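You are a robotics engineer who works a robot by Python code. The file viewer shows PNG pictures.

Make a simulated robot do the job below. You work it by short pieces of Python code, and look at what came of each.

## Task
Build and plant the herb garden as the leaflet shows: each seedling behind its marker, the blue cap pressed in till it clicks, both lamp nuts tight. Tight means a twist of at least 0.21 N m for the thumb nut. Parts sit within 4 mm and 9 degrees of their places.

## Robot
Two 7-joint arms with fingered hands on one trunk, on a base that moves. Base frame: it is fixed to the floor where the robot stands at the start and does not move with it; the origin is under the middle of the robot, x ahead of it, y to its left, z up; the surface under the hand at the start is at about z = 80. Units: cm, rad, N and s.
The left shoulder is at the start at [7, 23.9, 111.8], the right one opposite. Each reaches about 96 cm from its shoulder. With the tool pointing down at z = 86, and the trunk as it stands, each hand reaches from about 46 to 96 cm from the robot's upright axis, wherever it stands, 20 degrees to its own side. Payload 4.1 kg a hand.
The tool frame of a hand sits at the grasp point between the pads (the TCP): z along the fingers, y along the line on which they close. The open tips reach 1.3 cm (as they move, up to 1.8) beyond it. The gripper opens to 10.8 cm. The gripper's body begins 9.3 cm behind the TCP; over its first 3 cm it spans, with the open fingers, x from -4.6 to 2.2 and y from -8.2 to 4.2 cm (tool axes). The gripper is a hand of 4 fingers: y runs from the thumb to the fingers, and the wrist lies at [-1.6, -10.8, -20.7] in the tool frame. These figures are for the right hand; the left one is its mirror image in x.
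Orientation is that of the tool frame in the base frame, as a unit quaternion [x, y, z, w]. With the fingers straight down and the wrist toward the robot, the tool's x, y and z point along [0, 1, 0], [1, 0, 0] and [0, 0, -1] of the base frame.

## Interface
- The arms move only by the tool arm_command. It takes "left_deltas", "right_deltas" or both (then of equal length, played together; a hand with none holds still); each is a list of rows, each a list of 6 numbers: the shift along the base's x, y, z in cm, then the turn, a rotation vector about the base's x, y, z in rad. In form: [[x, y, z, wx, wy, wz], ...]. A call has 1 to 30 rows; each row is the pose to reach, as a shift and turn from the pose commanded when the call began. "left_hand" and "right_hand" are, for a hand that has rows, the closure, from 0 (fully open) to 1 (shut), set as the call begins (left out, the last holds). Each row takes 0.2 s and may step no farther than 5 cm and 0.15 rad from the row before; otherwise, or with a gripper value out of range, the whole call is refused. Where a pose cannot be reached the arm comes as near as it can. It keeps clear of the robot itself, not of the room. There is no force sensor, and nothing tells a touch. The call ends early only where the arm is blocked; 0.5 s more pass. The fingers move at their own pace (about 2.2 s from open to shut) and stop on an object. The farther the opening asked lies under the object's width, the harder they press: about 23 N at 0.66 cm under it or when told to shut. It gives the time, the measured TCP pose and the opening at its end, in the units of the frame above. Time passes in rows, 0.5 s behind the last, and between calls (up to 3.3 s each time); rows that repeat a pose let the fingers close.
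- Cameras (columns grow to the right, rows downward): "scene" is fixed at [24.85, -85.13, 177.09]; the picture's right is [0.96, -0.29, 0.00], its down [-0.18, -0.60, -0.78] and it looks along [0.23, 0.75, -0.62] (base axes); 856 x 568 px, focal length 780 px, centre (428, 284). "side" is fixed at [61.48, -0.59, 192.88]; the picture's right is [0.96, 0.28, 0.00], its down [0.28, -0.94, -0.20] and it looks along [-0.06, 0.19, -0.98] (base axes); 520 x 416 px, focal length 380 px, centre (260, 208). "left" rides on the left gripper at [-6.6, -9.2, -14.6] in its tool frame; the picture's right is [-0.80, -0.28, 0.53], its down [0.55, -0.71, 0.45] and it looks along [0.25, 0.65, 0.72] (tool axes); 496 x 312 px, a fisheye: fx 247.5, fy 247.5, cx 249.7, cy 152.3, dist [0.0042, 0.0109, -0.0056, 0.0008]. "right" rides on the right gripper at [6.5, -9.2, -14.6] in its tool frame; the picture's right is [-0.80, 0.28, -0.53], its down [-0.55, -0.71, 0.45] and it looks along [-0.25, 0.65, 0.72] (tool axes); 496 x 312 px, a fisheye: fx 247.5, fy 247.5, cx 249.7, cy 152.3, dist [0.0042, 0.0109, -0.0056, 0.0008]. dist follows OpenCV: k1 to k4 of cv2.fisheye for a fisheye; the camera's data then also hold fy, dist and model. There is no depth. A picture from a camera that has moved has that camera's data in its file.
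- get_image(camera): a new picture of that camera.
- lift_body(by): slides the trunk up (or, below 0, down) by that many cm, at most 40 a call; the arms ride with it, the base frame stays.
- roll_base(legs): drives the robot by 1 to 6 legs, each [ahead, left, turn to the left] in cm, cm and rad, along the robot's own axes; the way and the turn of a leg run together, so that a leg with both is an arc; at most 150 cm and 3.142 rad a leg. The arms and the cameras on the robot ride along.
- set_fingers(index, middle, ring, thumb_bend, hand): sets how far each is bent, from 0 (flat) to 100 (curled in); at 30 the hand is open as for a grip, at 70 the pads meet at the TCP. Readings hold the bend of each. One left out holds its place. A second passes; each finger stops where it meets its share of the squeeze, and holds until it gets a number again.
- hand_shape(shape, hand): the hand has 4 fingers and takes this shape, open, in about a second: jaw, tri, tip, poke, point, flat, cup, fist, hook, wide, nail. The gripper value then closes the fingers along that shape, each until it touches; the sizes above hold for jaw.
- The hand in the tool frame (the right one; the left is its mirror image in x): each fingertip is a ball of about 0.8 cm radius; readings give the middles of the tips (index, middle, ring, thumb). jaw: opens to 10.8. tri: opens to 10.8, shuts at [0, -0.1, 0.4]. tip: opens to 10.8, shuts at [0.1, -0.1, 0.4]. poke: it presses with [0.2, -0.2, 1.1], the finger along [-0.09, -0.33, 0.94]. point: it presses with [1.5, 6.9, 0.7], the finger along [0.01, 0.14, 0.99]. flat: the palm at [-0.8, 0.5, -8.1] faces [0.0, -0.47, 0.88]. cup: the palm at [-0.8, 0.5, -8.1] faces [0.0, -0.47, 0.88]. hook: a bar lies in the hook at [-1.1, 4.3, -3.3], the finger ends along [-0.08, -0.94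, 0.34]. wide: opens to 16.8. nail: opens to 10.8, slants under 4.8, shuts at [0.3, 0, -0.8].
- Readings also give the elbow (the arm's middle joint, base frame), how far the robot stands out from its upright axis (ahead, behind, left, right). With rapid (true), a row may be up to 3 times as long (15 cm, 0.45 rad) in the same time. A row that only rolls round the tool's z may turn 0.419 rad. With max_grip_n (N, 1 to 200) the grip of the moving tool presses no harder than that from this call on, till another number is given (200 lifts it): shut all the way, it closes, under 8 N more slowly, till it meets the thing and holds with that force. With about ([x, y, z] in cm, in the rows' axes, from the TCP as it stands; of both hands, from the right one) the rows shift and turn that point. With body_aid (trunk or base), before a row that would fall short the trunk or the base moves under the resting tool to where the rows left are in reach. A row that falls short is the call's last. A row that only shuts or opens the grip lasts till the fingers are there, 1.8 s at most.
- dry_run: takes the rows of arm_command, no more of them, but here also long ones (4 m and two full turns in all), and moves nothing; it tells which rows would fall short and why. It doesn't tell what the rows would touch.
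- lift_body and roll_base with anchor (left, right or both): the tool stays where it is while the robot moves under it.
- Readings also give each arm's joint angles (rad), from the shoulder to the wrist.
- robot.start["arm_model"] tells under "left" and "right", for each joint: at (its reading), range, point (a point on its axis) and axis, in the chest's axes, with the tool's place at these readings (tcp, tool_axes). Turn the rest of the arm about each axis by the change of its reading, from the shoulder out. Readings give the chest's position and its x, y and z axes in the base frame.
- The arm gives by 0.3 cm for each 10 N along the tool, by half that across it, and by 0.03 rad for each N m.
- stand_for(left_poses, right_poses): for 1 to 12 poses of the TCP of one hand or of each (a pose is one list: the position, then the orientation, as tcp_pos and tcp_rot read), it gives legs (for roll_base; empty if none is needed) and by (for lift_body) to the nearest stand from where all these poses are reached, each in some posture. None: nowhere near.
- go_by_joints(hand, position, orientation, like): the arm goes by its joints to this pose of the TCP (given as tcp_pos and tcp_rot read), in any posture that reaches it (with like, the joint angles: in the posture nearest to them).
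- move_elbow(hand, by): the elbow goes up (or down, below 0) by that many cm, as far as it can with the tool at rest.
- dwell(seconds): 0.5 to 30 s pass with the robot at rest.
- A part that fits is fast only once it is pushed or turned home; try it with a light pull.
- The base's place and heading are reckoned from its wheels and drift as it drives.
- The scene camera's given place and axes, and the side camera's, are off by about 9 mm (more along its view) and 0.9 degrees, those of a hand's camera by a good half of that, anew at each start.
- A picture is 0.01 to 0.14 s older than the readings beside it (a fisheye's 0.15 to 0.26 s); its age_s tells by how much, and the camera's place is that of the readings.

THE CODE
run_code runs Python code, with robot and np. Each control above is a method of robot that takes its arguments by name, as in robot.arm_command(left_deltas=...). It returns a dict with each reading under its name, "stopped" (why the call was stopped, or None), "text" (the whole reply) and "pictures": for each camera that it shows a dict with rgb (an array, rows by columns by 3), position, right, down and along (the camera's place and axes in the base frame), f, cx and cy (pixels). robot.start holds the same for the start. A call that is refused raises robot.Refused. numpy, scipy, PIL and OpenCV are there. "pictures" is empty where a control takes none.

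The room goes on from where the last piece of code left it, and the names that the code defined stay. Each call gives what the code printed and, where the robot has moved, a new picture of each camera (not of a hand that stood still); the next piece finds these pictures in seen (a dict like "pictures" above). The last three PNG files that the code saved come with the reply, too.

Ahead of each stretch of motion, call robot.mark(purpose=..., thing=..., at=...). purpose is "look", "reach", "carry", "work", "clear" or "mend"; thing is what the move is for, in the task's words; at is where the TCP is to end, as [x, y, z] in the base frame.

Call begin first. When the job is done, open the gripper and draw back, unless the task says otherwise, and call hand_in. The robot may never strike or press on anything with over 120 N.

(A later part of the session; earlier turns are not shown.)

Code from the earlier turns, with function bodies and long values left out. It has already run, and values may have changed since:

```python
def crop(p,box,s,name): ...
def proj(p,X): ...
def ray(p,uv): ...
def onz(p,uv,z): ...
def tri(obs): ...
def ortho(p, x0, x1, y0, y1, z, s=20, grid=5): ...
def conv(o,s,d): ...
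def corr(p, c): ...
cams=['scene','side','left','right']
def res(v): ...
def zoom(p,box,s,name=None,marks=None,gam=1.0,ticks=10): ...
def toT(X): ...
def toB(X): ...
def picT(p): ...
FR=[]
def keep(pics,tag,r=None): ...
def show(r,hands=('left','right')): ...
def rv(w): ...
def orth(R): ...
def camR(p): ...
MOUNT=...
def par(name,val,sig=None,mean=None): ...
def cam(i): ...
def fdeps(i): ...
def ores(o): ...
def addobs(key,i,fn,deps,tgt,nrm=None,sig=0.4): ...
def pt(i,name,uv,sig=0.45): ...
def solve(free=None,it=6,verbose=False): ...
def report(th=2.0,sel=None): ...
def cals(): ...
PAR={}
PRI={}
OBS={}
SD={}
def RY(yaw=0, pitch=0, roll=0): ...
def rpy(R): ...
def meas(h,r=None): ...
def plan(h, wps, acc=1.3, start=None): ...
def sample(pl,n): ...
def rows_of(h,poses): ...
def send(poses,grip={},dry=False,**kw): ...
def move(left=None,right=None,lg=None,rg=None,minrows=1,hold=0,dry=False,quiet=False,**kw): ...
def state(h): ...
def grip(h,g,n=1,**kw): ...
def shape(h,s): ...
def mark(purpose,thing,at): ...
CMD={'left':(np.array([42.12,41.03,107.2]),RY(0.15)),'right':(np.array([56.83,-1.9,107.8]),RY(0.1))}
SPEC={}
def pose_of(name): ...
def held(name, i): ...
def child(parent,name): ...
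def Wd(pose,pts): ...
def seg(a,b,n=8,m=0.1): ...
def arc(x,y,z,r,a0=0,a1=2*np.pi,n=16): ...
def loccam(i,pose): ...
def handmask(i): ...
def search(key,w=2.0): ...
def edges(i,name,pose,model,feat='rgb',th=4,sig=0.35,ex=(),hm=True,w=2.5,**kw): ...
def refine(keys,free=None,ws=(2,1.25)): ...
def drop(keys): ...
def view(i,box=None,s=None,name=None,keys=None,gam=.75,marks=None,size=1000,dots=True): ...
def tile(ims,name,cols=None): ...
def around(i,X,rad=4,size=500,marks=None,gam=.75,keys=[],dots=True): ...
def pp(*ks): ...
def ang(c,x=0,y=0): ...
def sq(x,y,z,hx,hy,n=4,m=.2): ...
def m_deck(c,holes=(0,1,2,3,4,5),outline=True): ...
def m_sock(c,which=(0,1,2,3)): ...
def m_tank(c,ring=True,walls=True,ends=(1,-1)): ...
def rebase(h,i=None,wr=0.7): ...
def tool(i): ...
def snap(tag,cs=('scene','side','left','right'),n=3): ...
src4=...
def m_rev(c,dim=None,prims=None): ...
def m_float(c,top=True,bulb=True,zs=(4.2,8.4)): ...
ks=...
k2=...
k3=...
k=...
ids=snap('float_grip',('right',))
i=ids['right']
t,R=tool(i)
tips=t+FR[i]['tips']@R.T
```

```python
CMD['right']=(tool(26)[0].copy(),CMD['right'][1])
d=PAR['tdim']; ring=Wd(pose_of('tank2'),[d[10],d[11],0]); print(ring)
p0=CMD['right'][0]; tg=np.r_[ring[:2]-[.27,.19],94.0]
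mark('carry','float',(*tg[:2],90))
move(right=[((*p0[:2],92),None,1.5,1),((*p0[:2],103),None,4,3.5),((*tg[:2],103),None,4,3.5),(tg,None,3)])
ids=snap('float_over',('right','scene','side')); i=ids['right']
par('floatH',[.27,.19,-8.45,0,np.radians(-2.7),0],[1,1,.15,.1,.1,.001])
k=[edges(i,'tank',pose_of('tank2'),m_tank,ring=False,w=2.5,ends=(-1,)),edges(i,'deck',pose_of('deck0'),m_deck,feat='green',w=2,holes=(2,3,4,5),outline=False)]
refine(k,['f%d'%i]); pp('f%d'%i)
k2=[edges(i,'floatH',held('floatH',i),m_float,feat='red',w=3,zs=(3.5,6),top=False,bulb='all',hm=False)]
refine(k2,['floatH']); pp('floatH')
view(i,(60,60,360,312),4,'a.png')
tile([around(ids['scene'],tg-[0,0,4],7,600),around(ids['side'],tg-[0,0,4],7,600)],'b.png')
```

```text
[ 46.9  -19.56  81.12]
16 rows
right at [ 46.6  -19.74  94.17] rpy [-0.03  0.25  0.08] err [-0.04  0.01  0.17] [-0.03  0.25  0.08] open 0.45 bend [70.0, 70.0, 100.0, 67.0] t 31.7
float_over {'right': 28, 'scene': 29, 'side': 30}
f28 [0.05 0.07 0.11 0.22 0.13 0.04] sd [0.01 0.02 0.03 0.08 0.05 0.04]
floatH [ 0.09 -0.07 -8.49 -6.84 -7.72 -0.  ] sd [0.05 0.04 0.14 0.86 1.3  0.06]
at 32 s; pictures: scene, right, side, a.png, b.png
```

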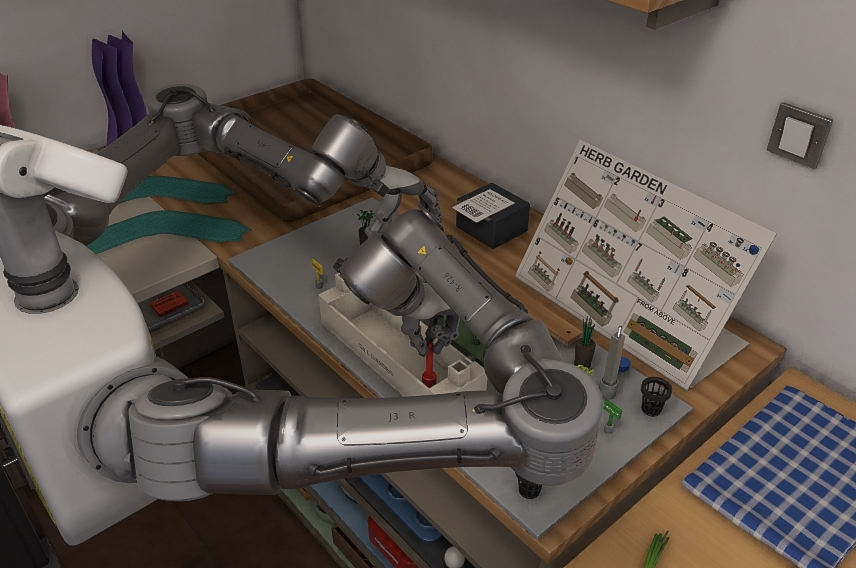

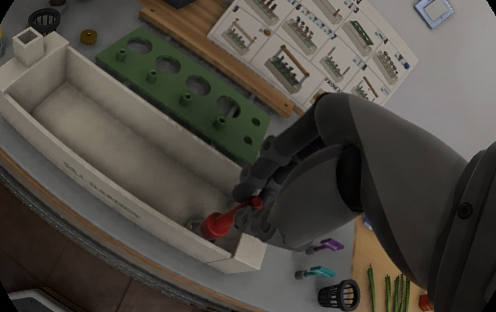

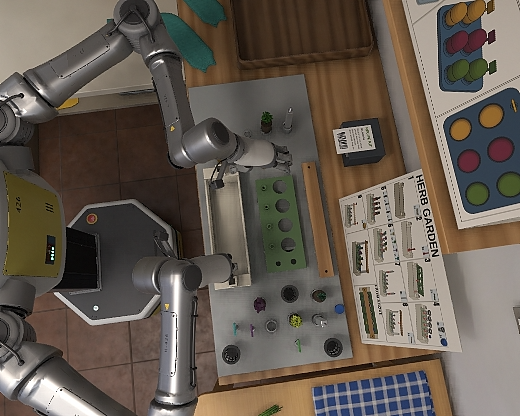

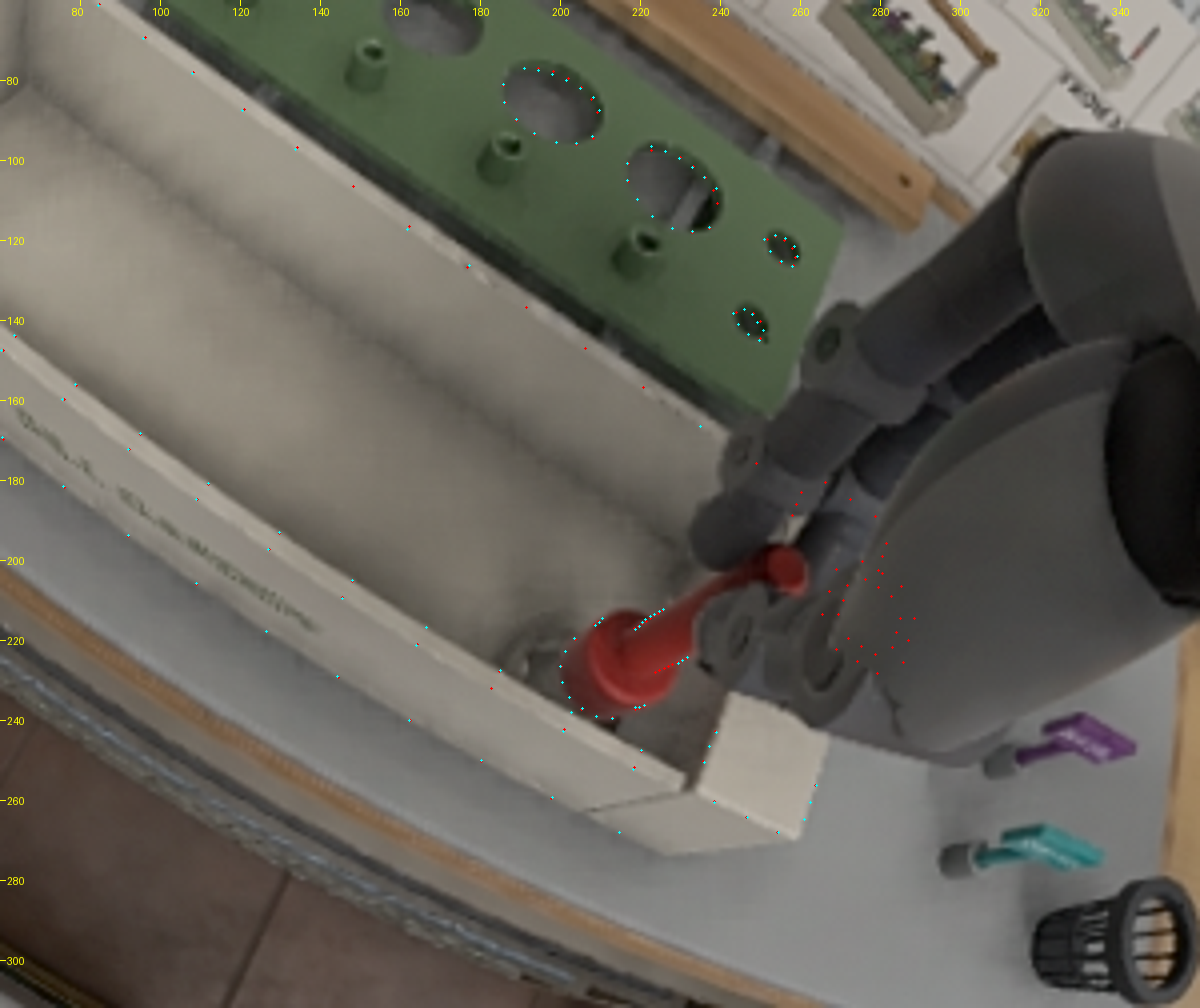

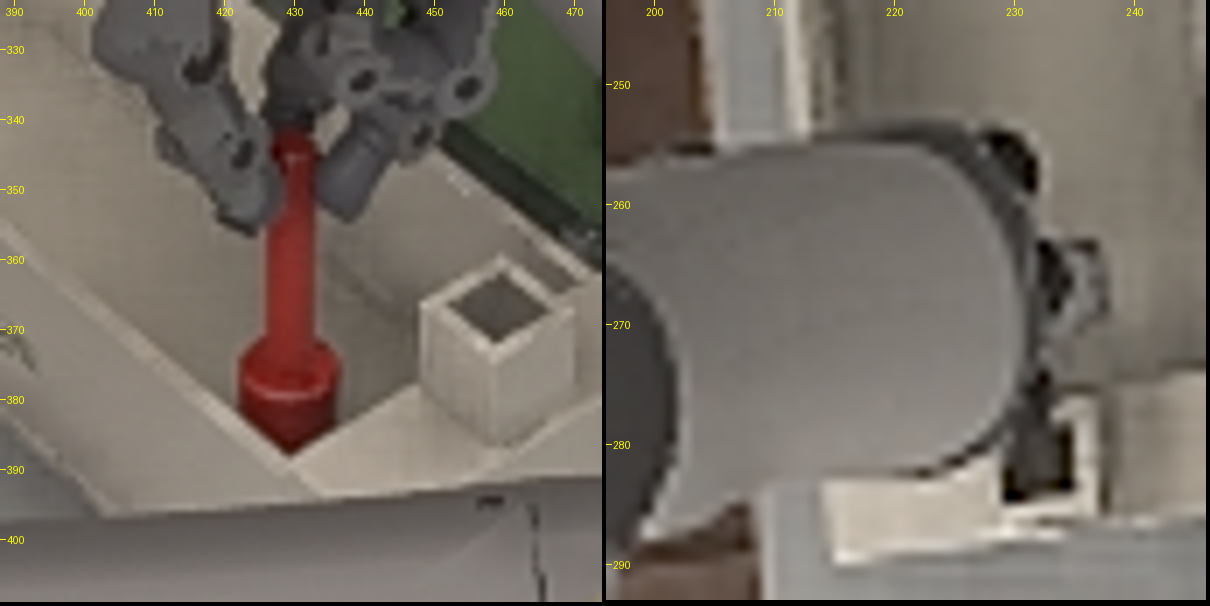

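```python
PAR['floatH'][:]=[.1,0,-8.47,0,0,0]; ph=held('floatH',28)
addobs((28,'ftop'),28,lambda:Wd(ph,[[0,0,PAR['fdim'][0]]]),ph.deps+['fdim'],(256.7,202.2),None,.4)
k2=[edges(28,'floatH',ph,m_float,feat='red',w=3,zs=(3.8,5.4),top=False,bulb='all',hm=False),edges(29,'floatH',ph,m_float,feat='red',w=3,zs=(3.7,6.3),top=False),edges(29,'tank',pose_of('tank2'),m_tank,ring=False,w=1.5,sig=.5,ex=[(330,200,445,350),(380,390,500,440),(420,350,440,390)])]
print(refine(k2,['floatH'])); print(refine(k+k2,None,ws=(1.25,))); pp('floatH','tank2','f28','fdim')
t,R=ph(); d=PAR['tdim']; ring=Wd(pose_of('tank2'),[d[10],d[11],0]); print('bottom',t,'axis',R[:,2],'ring',ring,'tool',tool(28)[0])
rg=Wd(pose_of('tank2'),arc(d[10],d[11],d[14],d[13],n=30))
tile([around(28,t+[0,0,3],5,600,keys=k2,marks=[(rg,(255,255,0))]),around(29,t+[0,0,4],7,600,keys=k2)],'b.png')
```

```text
1.0674303522193977
0.8206091163388551
floatH [-0.09  0.1  -8.16 -1.5   0.37  0.  ] sd [0.08 0.08 0.07 0.26 0.33 0.06]
tank2 [49.25 -8.08 81.03 -0.07 -0.16 -0.44] sd [0.06 0.06 0.07 0.07 0.09 0.08]
f28 [0.03 0.05 0.1  0.2  0.1  0.04] sd [0.03 0.04 0.04 0.09 0.08 0.06]
fdim [8.68 0.56 2.21 1.16] sd [0.08 0.   0.4  0.01]
bottom [ 46.5  -19.48  86.11] axis [0.01 0.02 1.  ] ring [ 46.93 -19.58  81.04] tool [ 46.63 -19.6   94.28]
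at 32 s; pictures: b.png
```

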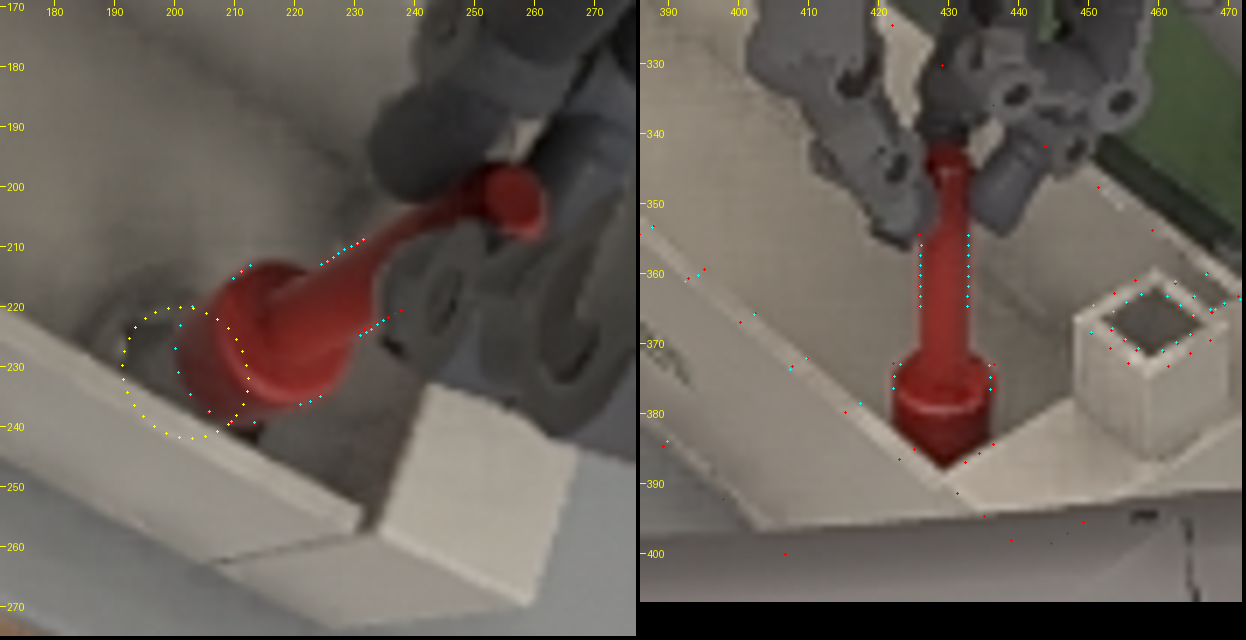

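```python
rebase('right',28,wr=0.3)
tg=CMD['right'][0]+np.r_[ring[:2]-t[:2],0]
move(right=[((*tg[:2],93.2),None,1.2,.5),((*tg[:2],91.7),None,1.0)])
ids=snap('float_near',('right','scene')); i=ids['right']
k=[edges(i,'tank',pose_of('tank2'),m_tank,ring=False,w=2.5,ends=(-1,)),edges(i,'deck',pose_of('deck0'),m_deck,feat='green',w=2,holes=(2,3,4,5),outline=False)]
refine(k,['f%d'%i]); pp('f%d'%i)
ph=held('floatH',i); t,R=ph(); print(t,ring)
k2=[edges(i,'floatH',ph,m_float,feat='red',w=3,zs=(3.8,5.4),top=False,bulb='all',hm=False),edges(ids['scene'],'floatH',ph,m_float,feat='red',w=3,zs=(4.7,6.3),top=False,bulb=False)]
tile([around(i,t+[0,0,3],5,600,keys=k2,marks=[(rg,(255,255,0))]),around(ids['scene'],t+[0,0,4],7,600,keys=k2)],'b.png')
```

```text
rebase right [-0.    0.15  0.28] [0.16 0.25 0.12]
4 rows
right at [ 47.12 -19.76  91.49] rpy [0.03 0.16 0.08] err [ 0.06 -0.06 -0.21] [-0.01  0.08  0.05] open 0.42 bend [70.0, 70.0, 100.0, 67.0] t 33.8
float_near {'right': 31, 'scene': 32}
f31 [0.13 0.06 0.06 0.14 0.06 0.01] sd [0.01 0.02 0.03 0.08 0.05 0.04]
[ 47.13 -19.63  83.33] [ 46.93 -19.58  81.04]
at 34 s; pictures: scene, right, side, b.png
```

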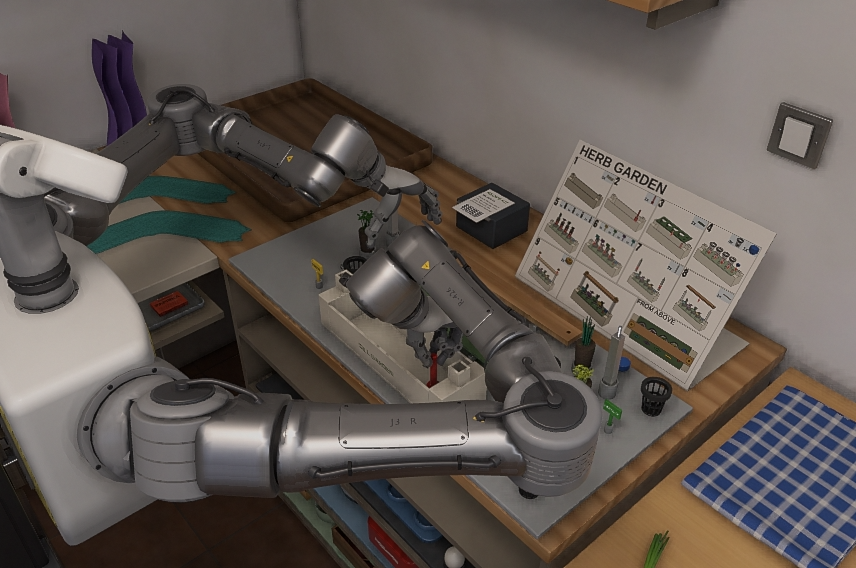

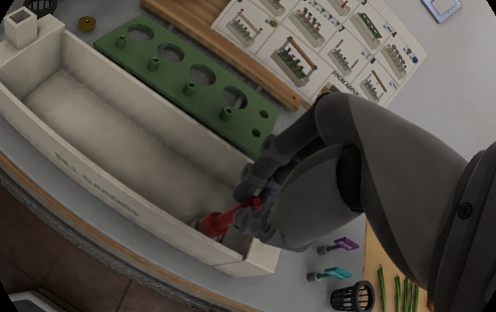

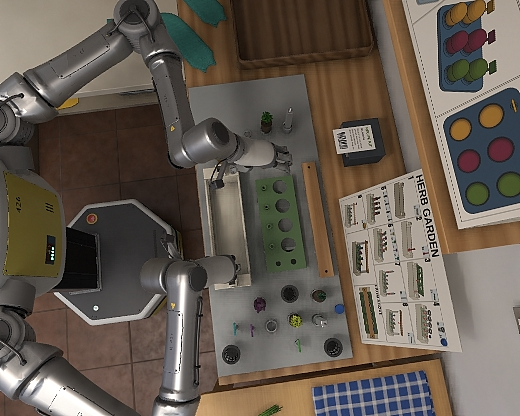

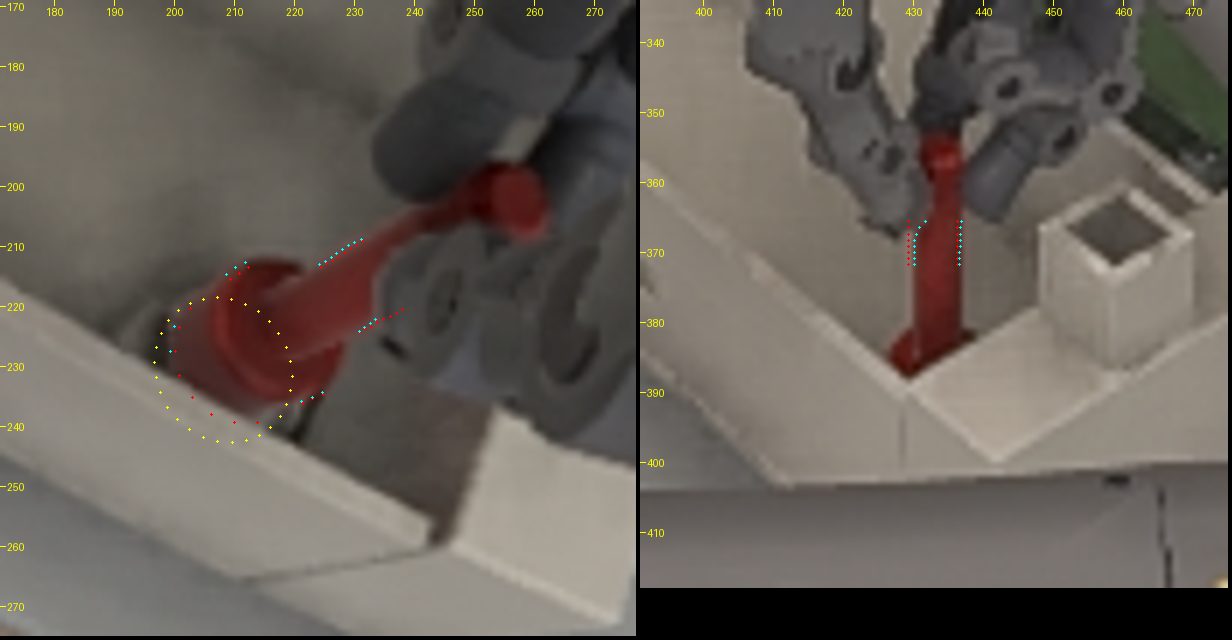

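```python
c=CMD['right'][0]
move(right=[(c+[-.2,0,-.05],None,.4,.1),(c+[-.2,0,-1.85],None,.55)])
ids=snap('float_in',('right','scene')); i=ids['right']
k=[edges(i,'tank',pose_of('tank2'),m_tank,ring=False,w=2.5,ends=(-1,)),edges(i,'deck',pose_of('deck0'),m_deck,feat='green',w=2,holes=(2,3,4,5),outline=False)]
refine(k,['f%d'%i]); pp('f%d'%i)
ph=held('floatH',i); t,R=ph(); print(t,ring)
k2=[edges(i,'floatH',ph,m_float,feat='red',w=3,zs=(3.8,5.4),top=True,bulb='all',hm=False),edges(ids['scene'],'floatH',ph,m_float,feat='red',w=3,zs=(4.7,6.3),top=True,bulb=False)]
tile([around(i,t+[0,0,3],5,600,keys=k2,marks=[(rg,(255,255,0))]),around(ids['scene'],t+[0,0,4],7,600,keys=k2)],'b.png'); drop(k2)
```

```text
4 rows
right at [ 47.02 -19.78  89.79] rpy [0.   0.   0.08] err [ 0.16 -0.07 -0.06] [-0.05 -0.08  0.05] open 0.48 bend [70.0, 70.0, 100.0, 67.0] t 35.1
float_in {'right': 33, 'scene': 34}
f33 [0.01 0.05 0.19 0.2  0.1  0.05] sd [0.01 0.03 0.03 0.08 0.05 0.04]
[ 46.82 -19.57  81.78] [ 46.93 -19.58  81.04]
at 35 s; pictures: scene, right, side, b.png
```

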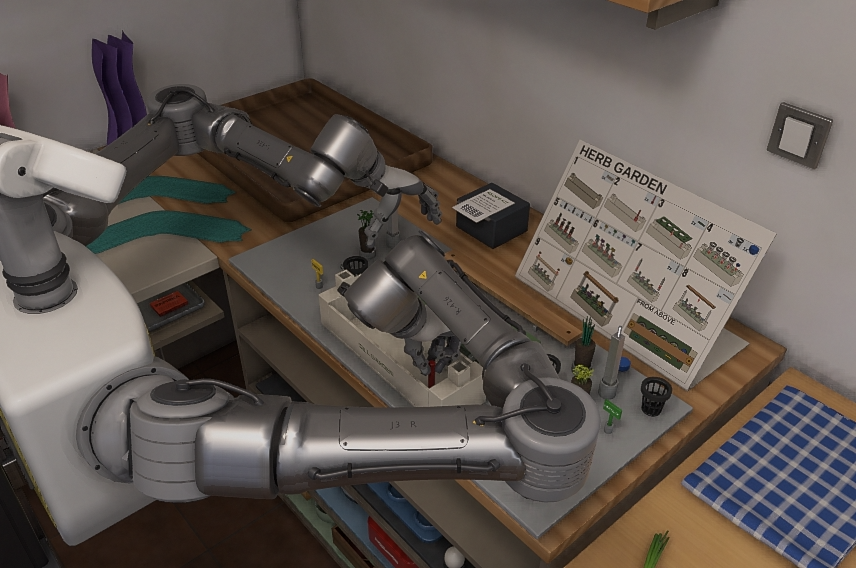

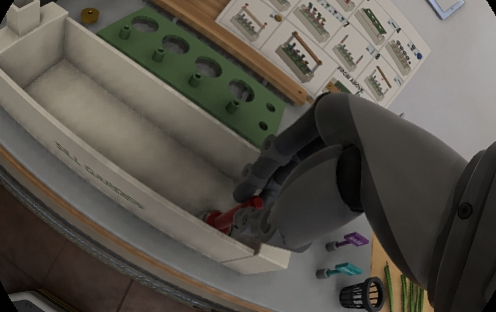

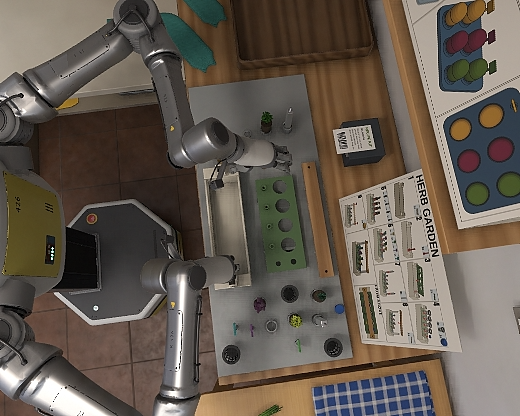

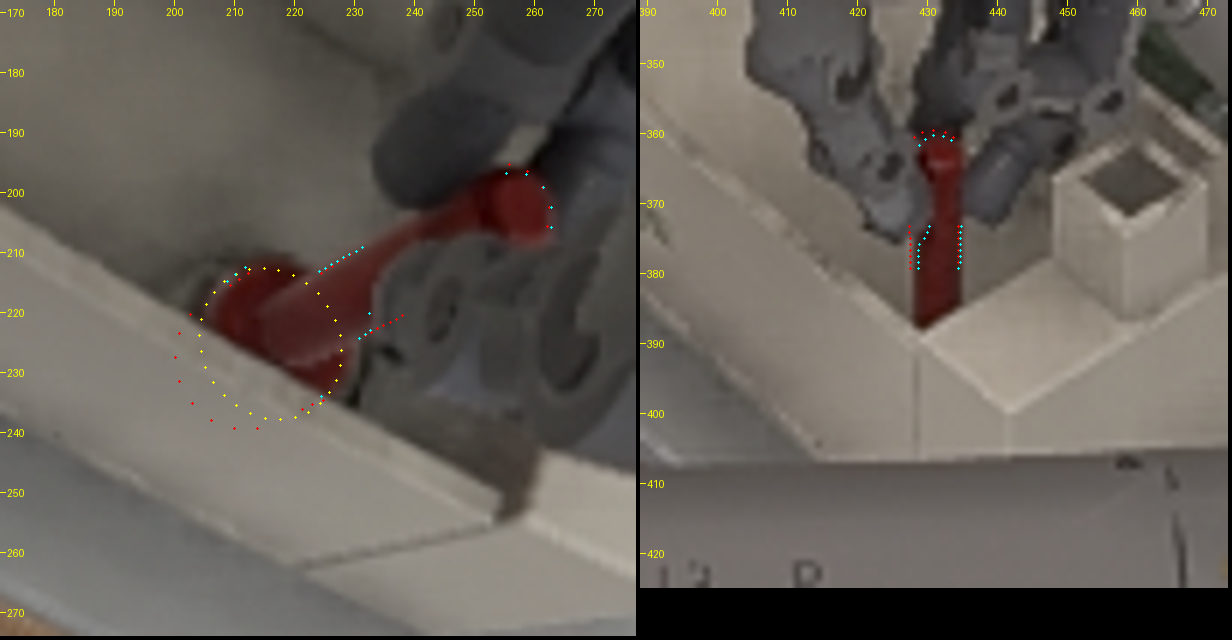

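```python
c=CMD['right'][0]
move(right=[(c+[0,0,-.2],None,.4)],quiet=True)
mark('clear','float',(55,-39,99))
grip('right',0.76)
c=CMD['right'][0]
move(right=[(c+[0,0,8],None,3,4),((55,-39,99),20)],quiet=True)
mark('reach','deck',(64.5,-9.75,88))
move(left=[((64.5,-9.75,88),0)])
ids=snap('over_deck')
state('right')
i=ids['left']; j=ids['right']
k=[edges(i,'deck',pose_of('deck0'),m_deck,feat='green',w=3),edges(i,'sock',pose_of('deck0'),m_sock,w=2,which=(1,2,3)),edges(j,'deck',pose_of('deck0'),m_deck,feat='green',w=2.5,holes=(3,4,5)),edges(j,'tank',pose_of('tank2'),m_tank,ring=False,w=2.5,ends=(-1,))]
print(refine(k,['f%d'%i,'f%d'%j])); pp('f%d'%i,'f%d'%j)
view(i,(150,0,496,312),3,'a.png'); view(j,(0,0,330,312),3,'b.png')
```

```text
right at [ 46.94 -19.85  89.26] rpy [-0.06  0.1   0.08] err [ 0.08 -0.14 -0.39] [-0.11  0.02  0.05] open 2.77 bend [61.0, 61.0, 95.0, 60.0] t 37.2
  tips [[0.86, 1.98, 0.44], [-0.98, 2.11, 0.39], [-2.71, -0.79, -5.96], [-0.09, -2.2, 0.36]]
7 rows
left at [64.5  -9.55 88.17] rpy [ 0.06 -0.1  -0.08] err [0.   0.2  0.17] [ 0.06 -0.1  -0.08] open 12.71 bend [27.0, 26.0, 25.0, 3.0] t 41.8
over_deck {'scene': 35, 'side': 36, 'left': 37, 'right': 38}
right at [ 54.94 -39.35  98.79] rpy [ 0.    0.   19.59] err [-0.06 -0.35 -0.21] [ 0.   -0.   -0.41] open 2.74 bend [61.0, 60.0, 95.0, 60.0] t 41.8
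0.9065863425382336
f37 [ 0.19  0.31  0.2   0.2  -0.03 -0.03] sd [0.01 0.01 0.01 0.06 0.09 0.05]
f38 [ 0.11  0.11  0.02 -0.02 -0.08  0.07] sd [0.02 0.02 0.03 0.05 0.06 0.04]
at 42 s; pictures: scene, right, left, side, a.png, b.png
```

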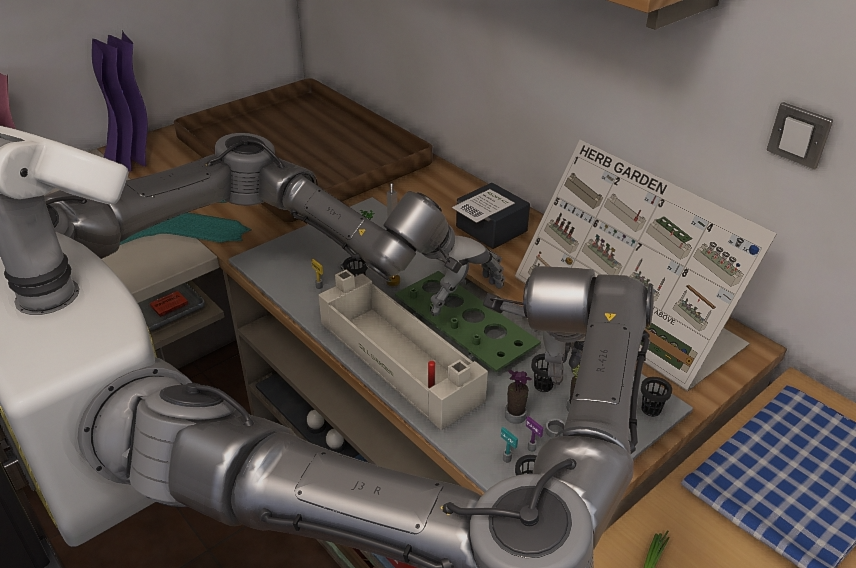

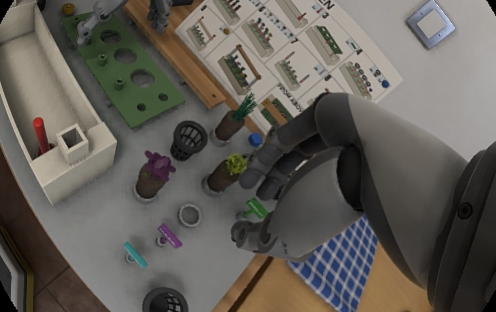

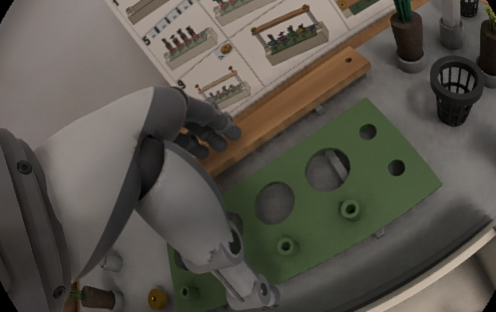

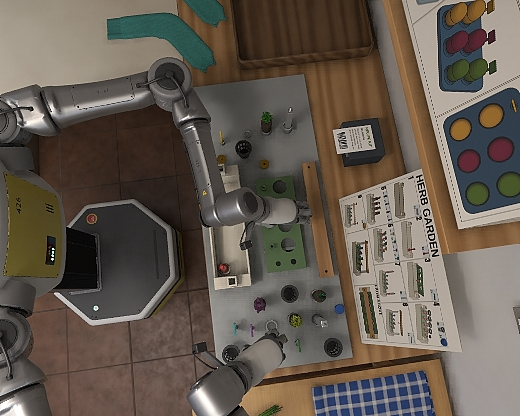

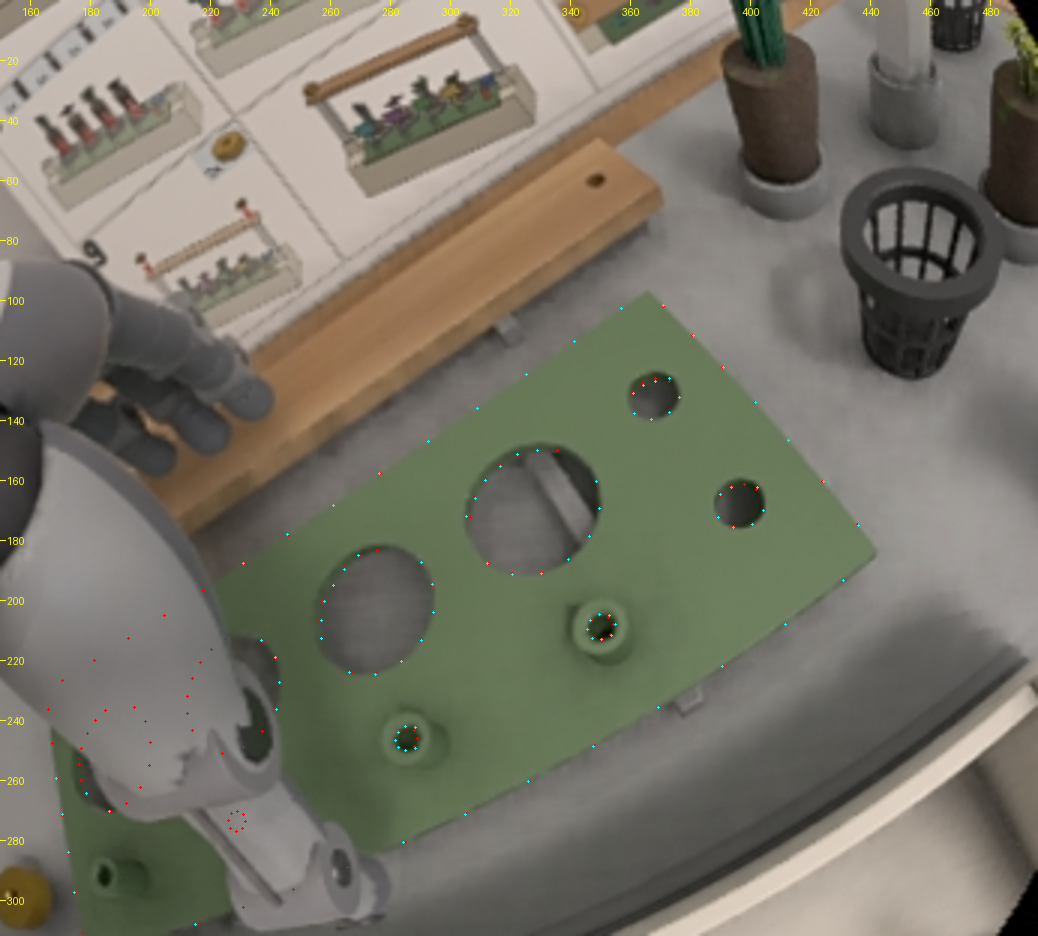

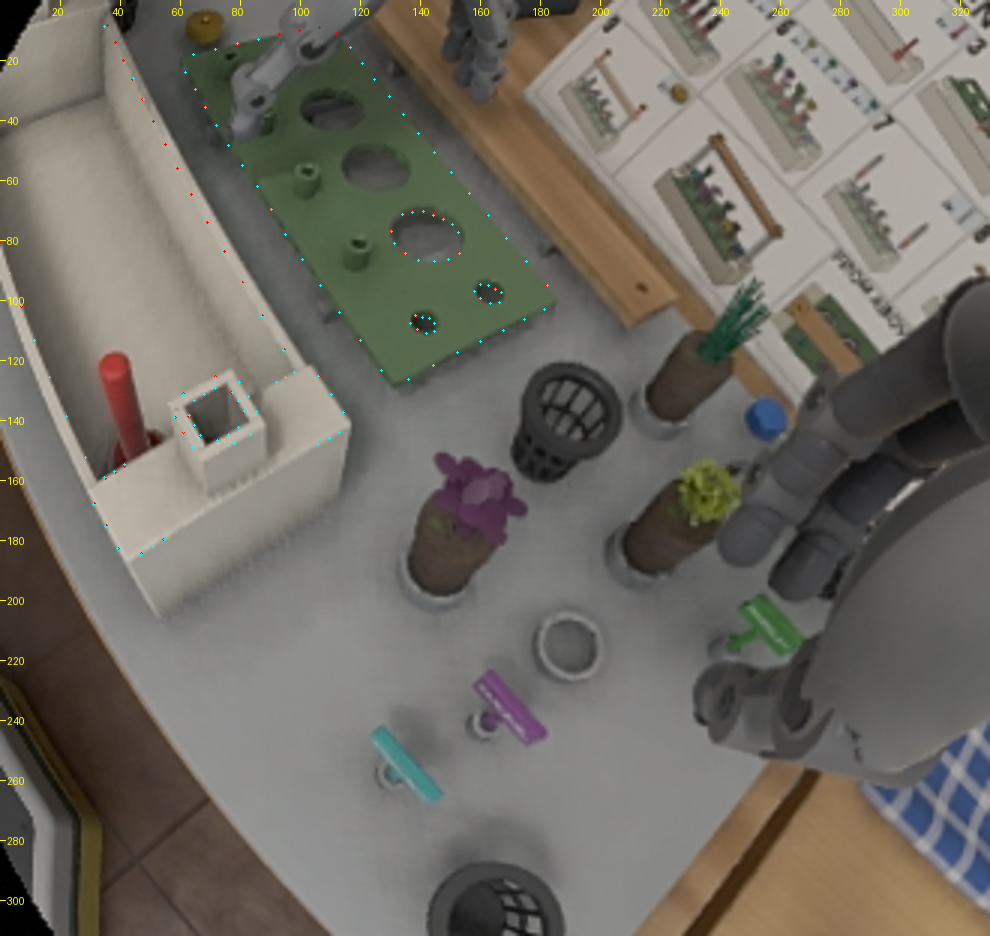

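```python
import time,copy
t0=time.time(); print(solve(),time.time()-t0); cals()
def fres():
    for k in PAR:
        if k[0]=='f' and k[1:].isdigit() and any(o['i']==int(k[1:]) for o in OBS.values()):
            i=int(k[1:]); m,Rm=MOUNT[FR[i]['cam']]; R=camR(FR[i]).T@Rm
            print(k,FR[i]['cam'],FR[i]['tag'],tool(i)[0],PAR[k][:3],np.degrees(PAR[k][3:]),'cam-read',FR[i]['position']-R@m-FR[i]['tcp'])
fres(); pp('deck0','ddim','tank2')
sv=copy.deepcopy((PAR,PRI))
for c in cams:
    k='cal_'+c; PAR[k]=np.r_[PAR[k],0]; PRI[k]=(np.r_[PRI[k][0],0],np.r_[PRI[k][1],.01])
print(solve()); cals(); print([(round(PAR['cal_'+c][6],4),round(SD['cal_'+c][6],4)) for c in cams]); fres(); pp('deck0','ddim','tank2')
```

```text
1.302610158578413 13.481982946395874
scene [-0.8   0.33 -0.5   0.55 -0.08 -0.41] sd [0.19 0.16 0.19 0.06 0.07 0.06]
side [-0.37 -0.03 -0.24  0.13  0.38 -0.23] sd [0.23 0.24 0.15 0.12 0.12 0.07]
left [ 0.08  0.39 -0.22  0.36  0.23 -0.18] sd [0.06 0.06 0.08 0.07 0.07 0.07]
right [-0.23 -0.28 -0.39  0.24 -0.18 -0.14] sd [0.08 0.07 0.08 0.07 0.07 0.07]
f1 right start [ 58.92 -21.46 107.79] [-0.04 -0.03 -0.08] [-0.08 -0.   -0.01] cam-read [-0.    0.    0.05]
f2 left start [ 63.31  23.65 107.26] [0.04 0.02 0.03] [ 0.01 -0.05  0.09] cam-read [-0.   -0.06 -0.02]
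f6 left stand [ 42.05  41.14 107.29] [-0.14  0.07  0.09] [-0.14 -0.08  0.06] cam-read [0.13 0.12 0.04]
f5 right stand [ 56.71  -1.9  107.63] [-0.1  -0.01 -0.11] [-0.06 -0.01  0.04] cam-read [-0.05  0.01 -0.07]
f10 left hover_tank [60.38 31.68 96.15] [ 0.14 -0.12 -0.11] [-0.12  0.09 -0.01] cam-read [ 0.03 -0.02  0.11]
f11 right hover_tank [ 58.13 -37.07  99.03] [ 0.01 -0.11 -0.07] [-0.1  -0.01 -0.05] cam-read [ 0.17  0.06 -0.06]
f14 left grip_tank [59.7  32.46 86.87] [-0.08  0.13  0.03] [ 0.05 -0.05 -0.07] cam-read [0.23 0.04 0.01]
f21 right tank_over [ 58.19 -37.13  98.9 ] [-0.01  0.03 -0.  ] [-0.01  0.02  0.  ] cam-read [ 0.06  0.02 -0.1 ]
f20 left tank_over [49.51 -8.9  87.68] [ 0.01  0.01 -0.  ] [ 0.   -0.    0.02] cam-read [ 0.14 -0.03  0.08]
f24 left tank_set [60.12  2.72 97.78] [-0.08 -0.29 -0.19] [-0.05  0.14 -0.11] cam-read [-0.01 -0.06  0.28]
f25 right tank_set [ 58.12 -37.11  98.97] [-0.07  0.02  0.03] [-0.02 -0.03 -0.05] cam-read [-0.1   0.17 -0.06]
f26 right at_float [ 57.71 -37.35  89.5 ] [-0.03 -0.11  0.  ] [-0.02 -0.05  0.02] cam-read [-0.07 -0.06 -0.04]
f28 right float_over [ 46.56 -19.57  94.24] [-0.04  0.09  0.06] [ 0.09  0.07 -0.02] cam-read [0.   0.16 0.02]
f31 right float_near [ 47.2  -19.76  91.42] [ 0.08  0.05 -0.02] [0.12 0.02 0.01] cam-read [ 0.03 -0.09 -0.11]
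f33 right float_in [ 46.87 -19.68  89.88] [-0.05  0.06  0.13] [0.13 0.07 0.02] cam-read [-0.21  0.07 -0.08]
f37 left over_deck [64.71 -9.39 88.3 ] [0.15 0.16 0.15] [ 0.14 -0.01 -0.03] cam-read [ 0.13 -0.01 -0.04]
f38 right over_deck [ 54.98 -39.2   98.83] [ 0.01  0.05 -0.01] [-0.03 -0.09  0.07] cam-read [0.06 0.19 0.09]
deck0 [64.57 -8.74 83.34 -0.12  0.38  0.03] sd [0.05 0.05 0.08 0.06 0.1  0.07]
ddim [  5.61  13.84   0.41   1.39  10.78   5.8    2.12  -3.44   1.4    0.7    0.32   2.2  -11.6    0.83  -2.21 -11.61   0.73] sd [0.01 0.02 0.01 0.01 0.01 0.01 0.01 0.01 0.02 0.3  0.   0.01 0.02 0.01 0.01 0.02 0.01]
tank2 [49.21 -8.21 81.12 -0.14 -0.14 -0.52] sd [0.05 0.05 0.07 0.07 0.08 0.07]
1.3028919554299485
scene [-0.78  0.35 -0.91  0.56 -0.09 -0.42] sd [0.2  0.16 0.53 0.06 0.07 0.06]
side [-0.38 -0.02 -0.38  0.14  0.38 -0.24] sd [0.24 0.25 0.59 0.13 0.12 0.07]
left [ 0.08  0.39 -0.19  0.36  0.22 -0.18] sd [0.06 0.06 0.08 0.07 0.07 0.07]
right [-0.24 -0.28 -0.38  0.24 -0.17 -0.14] sd [0.08 0.07 0.09 0.07 0.08 0.07]
[(np.float64(0.003), np.float64(0.0038)), (np.float64(0.0012), np.float64(0.0055)), (np.float64(-0.001), np.float64(0.0013)), (np.float64(-0.0004), np.float64(0.0014))]
f1 right start [ 58.92 -21.46 107.79] [-0.04 -0.03 -0.07] [-0.07  0.   -0.01] cam-read [-0.    0.    0.05]
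f2 left start [ 63.31  23.65 107.26] [0.04 0.02 0.03] [ 0.01 -0.05  0.1 ] cam-read [-0.   -0.06 -0.02]
f6 left stand [ 42.05  41.13 107.28] [-0.14  0.07  0.08] [-0.13 -0.08  0.07] cam-read [0.13 0.12 0.04]
f5 right stand [ 56.71  -1.9  107.63] [-0.1  -0.   -0.12] [-0.06 -0.    0.04] cam-read [-0.05  0.01 -0.07]
f10 left hover_tank [60.38 31.68 96.14] [ 0.14 -0.12 -0.11] [-0.11  0.09 -0.01] cam-read [ 0.03 -0.02  0.11]
f11 right hover_tank [ 58.13 -37.06  99.03] [ 0.01 -0.11 -0.06] [-0.1  -0.   -0.05] cam-read [ 0.17  0.06 -0.06]
f14 left grip_tank [59.7  32.46 86.87] [-0.08  0.13  0.03] [ 0.06 -0.04 -0.07] cam-read [0.23 0.04 0.01]
f21 right tank_over [ 58.19 -37.13  98.9 ] [-0.01  0.03 -0.  ] [-0.01  0.02  0.  ] cam-read [ 0.06  0.02 -0.1 ]
f20 left tank_over [49.52 -8.9  87.68] [ 0.01  0.01 -0.  ] [ 0.   -0.    0.02] cam-read [ 0.14 -0.03  0.08]
f24 left tank_set [60.12  2.72 97.78] [-0.08 -0.29 -0.19] [-0.05  0.13 -0.11] cam-read [-0.01 -0.06  0.28]
f25 right tank_set [ 58.12 -37.11  98.97] [-0.06  0.02  0.03] [-0.02 -0.03 -0.04] cam-read [-0.1   0.17 -0.06]
f26 right at_float [ 57.71 -37.35  89.51] [-0.03 -0.11  0.01] [-0.02 -0.05  0.02] cam-read [-0.07 -0.06 -0.04]
f28 right float_over [ 46.56 -19.57  94.24] [-0.04  0.09  0.06] [ 0.09  0.07 -0.02] cam-read [0.   0.16 0.02]
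f31 right float_near [ 47.2  -19.76  91.42] [ 0.08  0.05 -0.02] [0.12 0.02 0.01] cam-read [ 0.03 -0.09 -0.11]
f33 right float_in [ 46.87 -19.68  89.88] [-0.05  0.06  0.13] [0.14 0.07 0.02] cam-read [-0.21  0.07 -0.08]
f37 left over_deck [64.71 -9.39 88.31] [0.14 0.16 0.16] [ 0.13 -0.01 -0.03] cam-read [ 0.13 -0.01 -0.04]
f38 right over_deck [ 54.98 -39.2   98.83] [ 0.01  0.05 -0.01] [-0.03 -0.09  0.08] cam-read [0.06 0.19 0.09]
deck0 [64.57 -8.74 83.35 -0.13  0.38  0.04] sd [0.05 0.05 0.08 0.06 0.1  0.07]
ddim [  5.61  13.84   0.41   1.39  10.78   5.8    2.12  -3.44   1.4    0.7    0.32   2.2  -11.61   0.83  -2.21 -11.61   0.73] sd [0.01 0.02 0.01 0.01 0.02 0.01 0.01 0.01 0.02 0.3  0.   0.01 0.02 0.01 0.01 0.02 0.01]
tank2 [49.21 -8.21 81.11 -0.13 -0.14 -0.52] sd [0.05 0.06 0.07 0.07 0.08 0.07]
at 42 s; pictures: none, as the robot has not moved
```

```python
for c in cams:
    k='cal_'+c; PAR[k]=PAR[k][:6].copy(); PRI[k]=(PRI[k][0][:6],PRI[k][1][:6])
report(2.0)
drop([k for k in OBS if k[1] in('floatH','ftop')])
FSIG=[.11,.11,.11,.0022,.0022,.0022]
_tool=tool
def tool(i):
    k='f%d'%i
    if k not in PAR: par(k,np.zeros(6),FSIG)
    return _tool(i)
for k in list(PAR):
    if k[0]=='f' and k[1:].isdigit(): PRI[k]=(np.zeros(6),np.array(FSIG))
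par('float1',[46.9,-19.7,81.5,0,0,0],[1,1,.3,.03,.03,.001]); PRI['fdim']=(PAR['fdim'].copy(),np.array([.1,.02,.1,.02]))
k=[edges(38,'float',pose_of('float1'),m_float,feat='red',w=3,zs=(4.5,8.4),bulb=False),edges(35,'float',pose_of('float1'),m_float,feat='red',w=3,zs=(5.5,8.4),bulb=False),
   edges(35,'tank',pose_of('tank2'),m_tank,ring=False,w=1.5,sig=.5),edges(37,'tank',pose_of('tank2'),m_tank,ring=False,w=1.5,ends=())]
refine(k,['float1']); 
allk=[q for q in SPEC if q[0]>=22]
print(refine(allk,None,ws=(1.25,))); cals(); pp('float1','tank2','deck0','tdim','ddim','f37','f38','f24')
t,R=pose_of('float1')(); top=t+R[:,2]*PAR['fdim'][0]; tt,Rt=pose_of('tank2')(); print('top in tank',(top-tt)@Rt,'bottom',(t-tt)@Rt)
tile([around(i,top-[0,0,2],4,450,keys=k) for i in (38,35,36)],'a.png')
```

```text
(0, 'cap') rms px 1.17 [-1.6  0.4]
(3, 'tNR') rms px 1.02 [1.3 0.6]
(28, 'ftop') rms px 16.49 [-21.4   9.3]
0.8205738930696475
scene [-0.76  0.38 -0.48  0.57 -0.08 -0.41] sd [0.23 0.16 0.25 0.06 0.08 0.07]
side [-0.35  0.04 -0.22  0.16  0.38 -0.24] sd [0.24 0.25 0.19 0.12 0.12 0.09]
left [ 0.06  0.36 -0.21  0.34  0.23 -0.16] sd [0.08 0.08 0.09 0.08 0.08 0.09]
right [-0.23 -0.24 -0.36  0.28 -0.19 -0.12] sd [0.1  0.09 0.09 0.08 0.08 0.08]
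float1 [ 46.8  -19.71  81.59   0.09   0.15   0.  ] sd [0.11 0.18 0.07 1.2  0.6  0.06]
tank2 [49.24 -8.23 81.14 -0.09 -0.15 -0.5 ] sd [0.08 0.08 0.07 0.07 0.08 0.09]
deck0 [64.6  -8.76 83.35 -0.09  0.37  0.05] sd [0.07 0.07 0.07 0.06 0.1  0.09]
tdim [ 17.16   4.98   7.05  14.01   6.54   0.46  15.55   1.27   0.84   9.93  -2.25 -11.54   1.65   1.28   1.92] sd [0.03 0.01 0.03 0.02 0.02 0.   0.03 0.   0.   0.03 0.04 0.03 0.01 0.01 0.11]
ddim [  5.6   13.83   0.42   1.38  10.77   5.79   2.12  -3.44   1.4    0.7    0.32   2.2  -11.6    0.83  -2.21 -11.61   0.73] sd [0.01 0.02 0.01 0.01 0.02 0.01 0.01 0.01 0.02 0.3  0.   0.01 0.02 0.01 0.01 0.02 0.01]
f37 [ 0.15  0.16  0.14  0.1   0.05 -0.04] sd [0.07 0.07 0.06 0.08 0.09 0.07]
f38 [ 0.04  0.06 -0.01 -0.04 -0.1   0.09] sd [0.05 0.05 0.05 0.07 0.07 0.06]
f24 [-0.09 -0.33 -0.21 -0.02  0.09 -0.1 ] sd [0.06 0.06 0.05 0.09 0.09 0.07]
top in tank [ -2.29 -11.53   9.25] bottom [ -2.34 -11.5    0.44]
at 42 s; pictures: a.png
```

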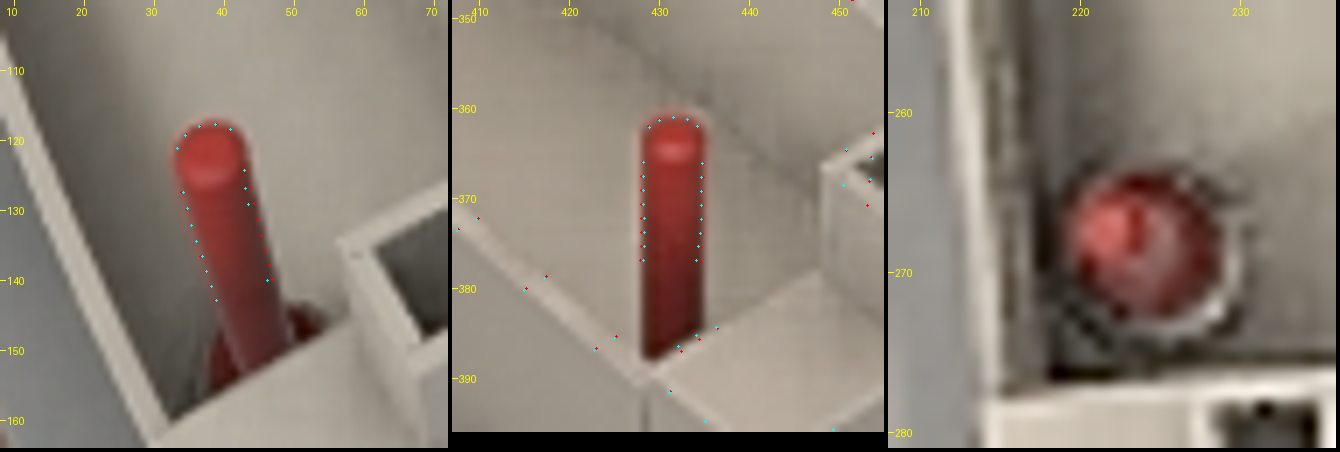

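```python
rebase('left',37,wr=.5)
mark('reach','deck',(64.68,-9.9,83.35))
move(left=[((64.68,-9.9,85.5),0,1.5,1),((64.68,-9.9,83.35),0,1.0)])
ids=snap('at_deck',('left','scene','right')); i=ids['left']
k=[edges(i,'deck',pose_of('deck0'),m_deck,feat='green',w=4,holes=(2,3,4,5))]
refine(k,['f%d'%i],ws=(3,2,1.25)); pp('f%d'%i); t,R=tool(i); print(t); tips=t+FR[i]['tips']@R.T; print(tips)
view(i,(150,0,496,312),3,'a.png',marks=[(tips,(0,255,0))])
tile([around(ids['scene'],(64.6,-9,84),10,700,marks=[(tips,(0,255,0))]),around(ids['right'],(64.6,-9,84),10,700,marks=[(tips,(0,255,0))])],'b.png')
```

```text
rebase left [0.22 0.35 0.29] [ 0.26 -0.03 -0.07]
5 rows
left at [ 64.36 -10.21  83.3 ] rpy [ 0.12 -0.19 -0.08] err [-0.32 -0.31 -0.05] [ 0.12 -0.19 -0.08] open 12.71 bend [27.0, 26.0, 25.0, 3.0] t 43.1
at_deck {'left': 39, 'scene': 40, 'right': 41}
f39 [ 0.08  0.06  0.23  0.07 -0.11 -0.02] sd [0.01 0.01 0.01 0.06 0.09 0.06]
[ 64.51 -10.1   83.55]
[[ 71.51 -11.01  83.77]
 [ 71.49  -9.25  83.67]
 [ 71.58  -7.43  84.23]
 [ 57.47  -9.28  83.9 ]]
at 43 s; pictures: scene, left, side, a.png, b.png
```

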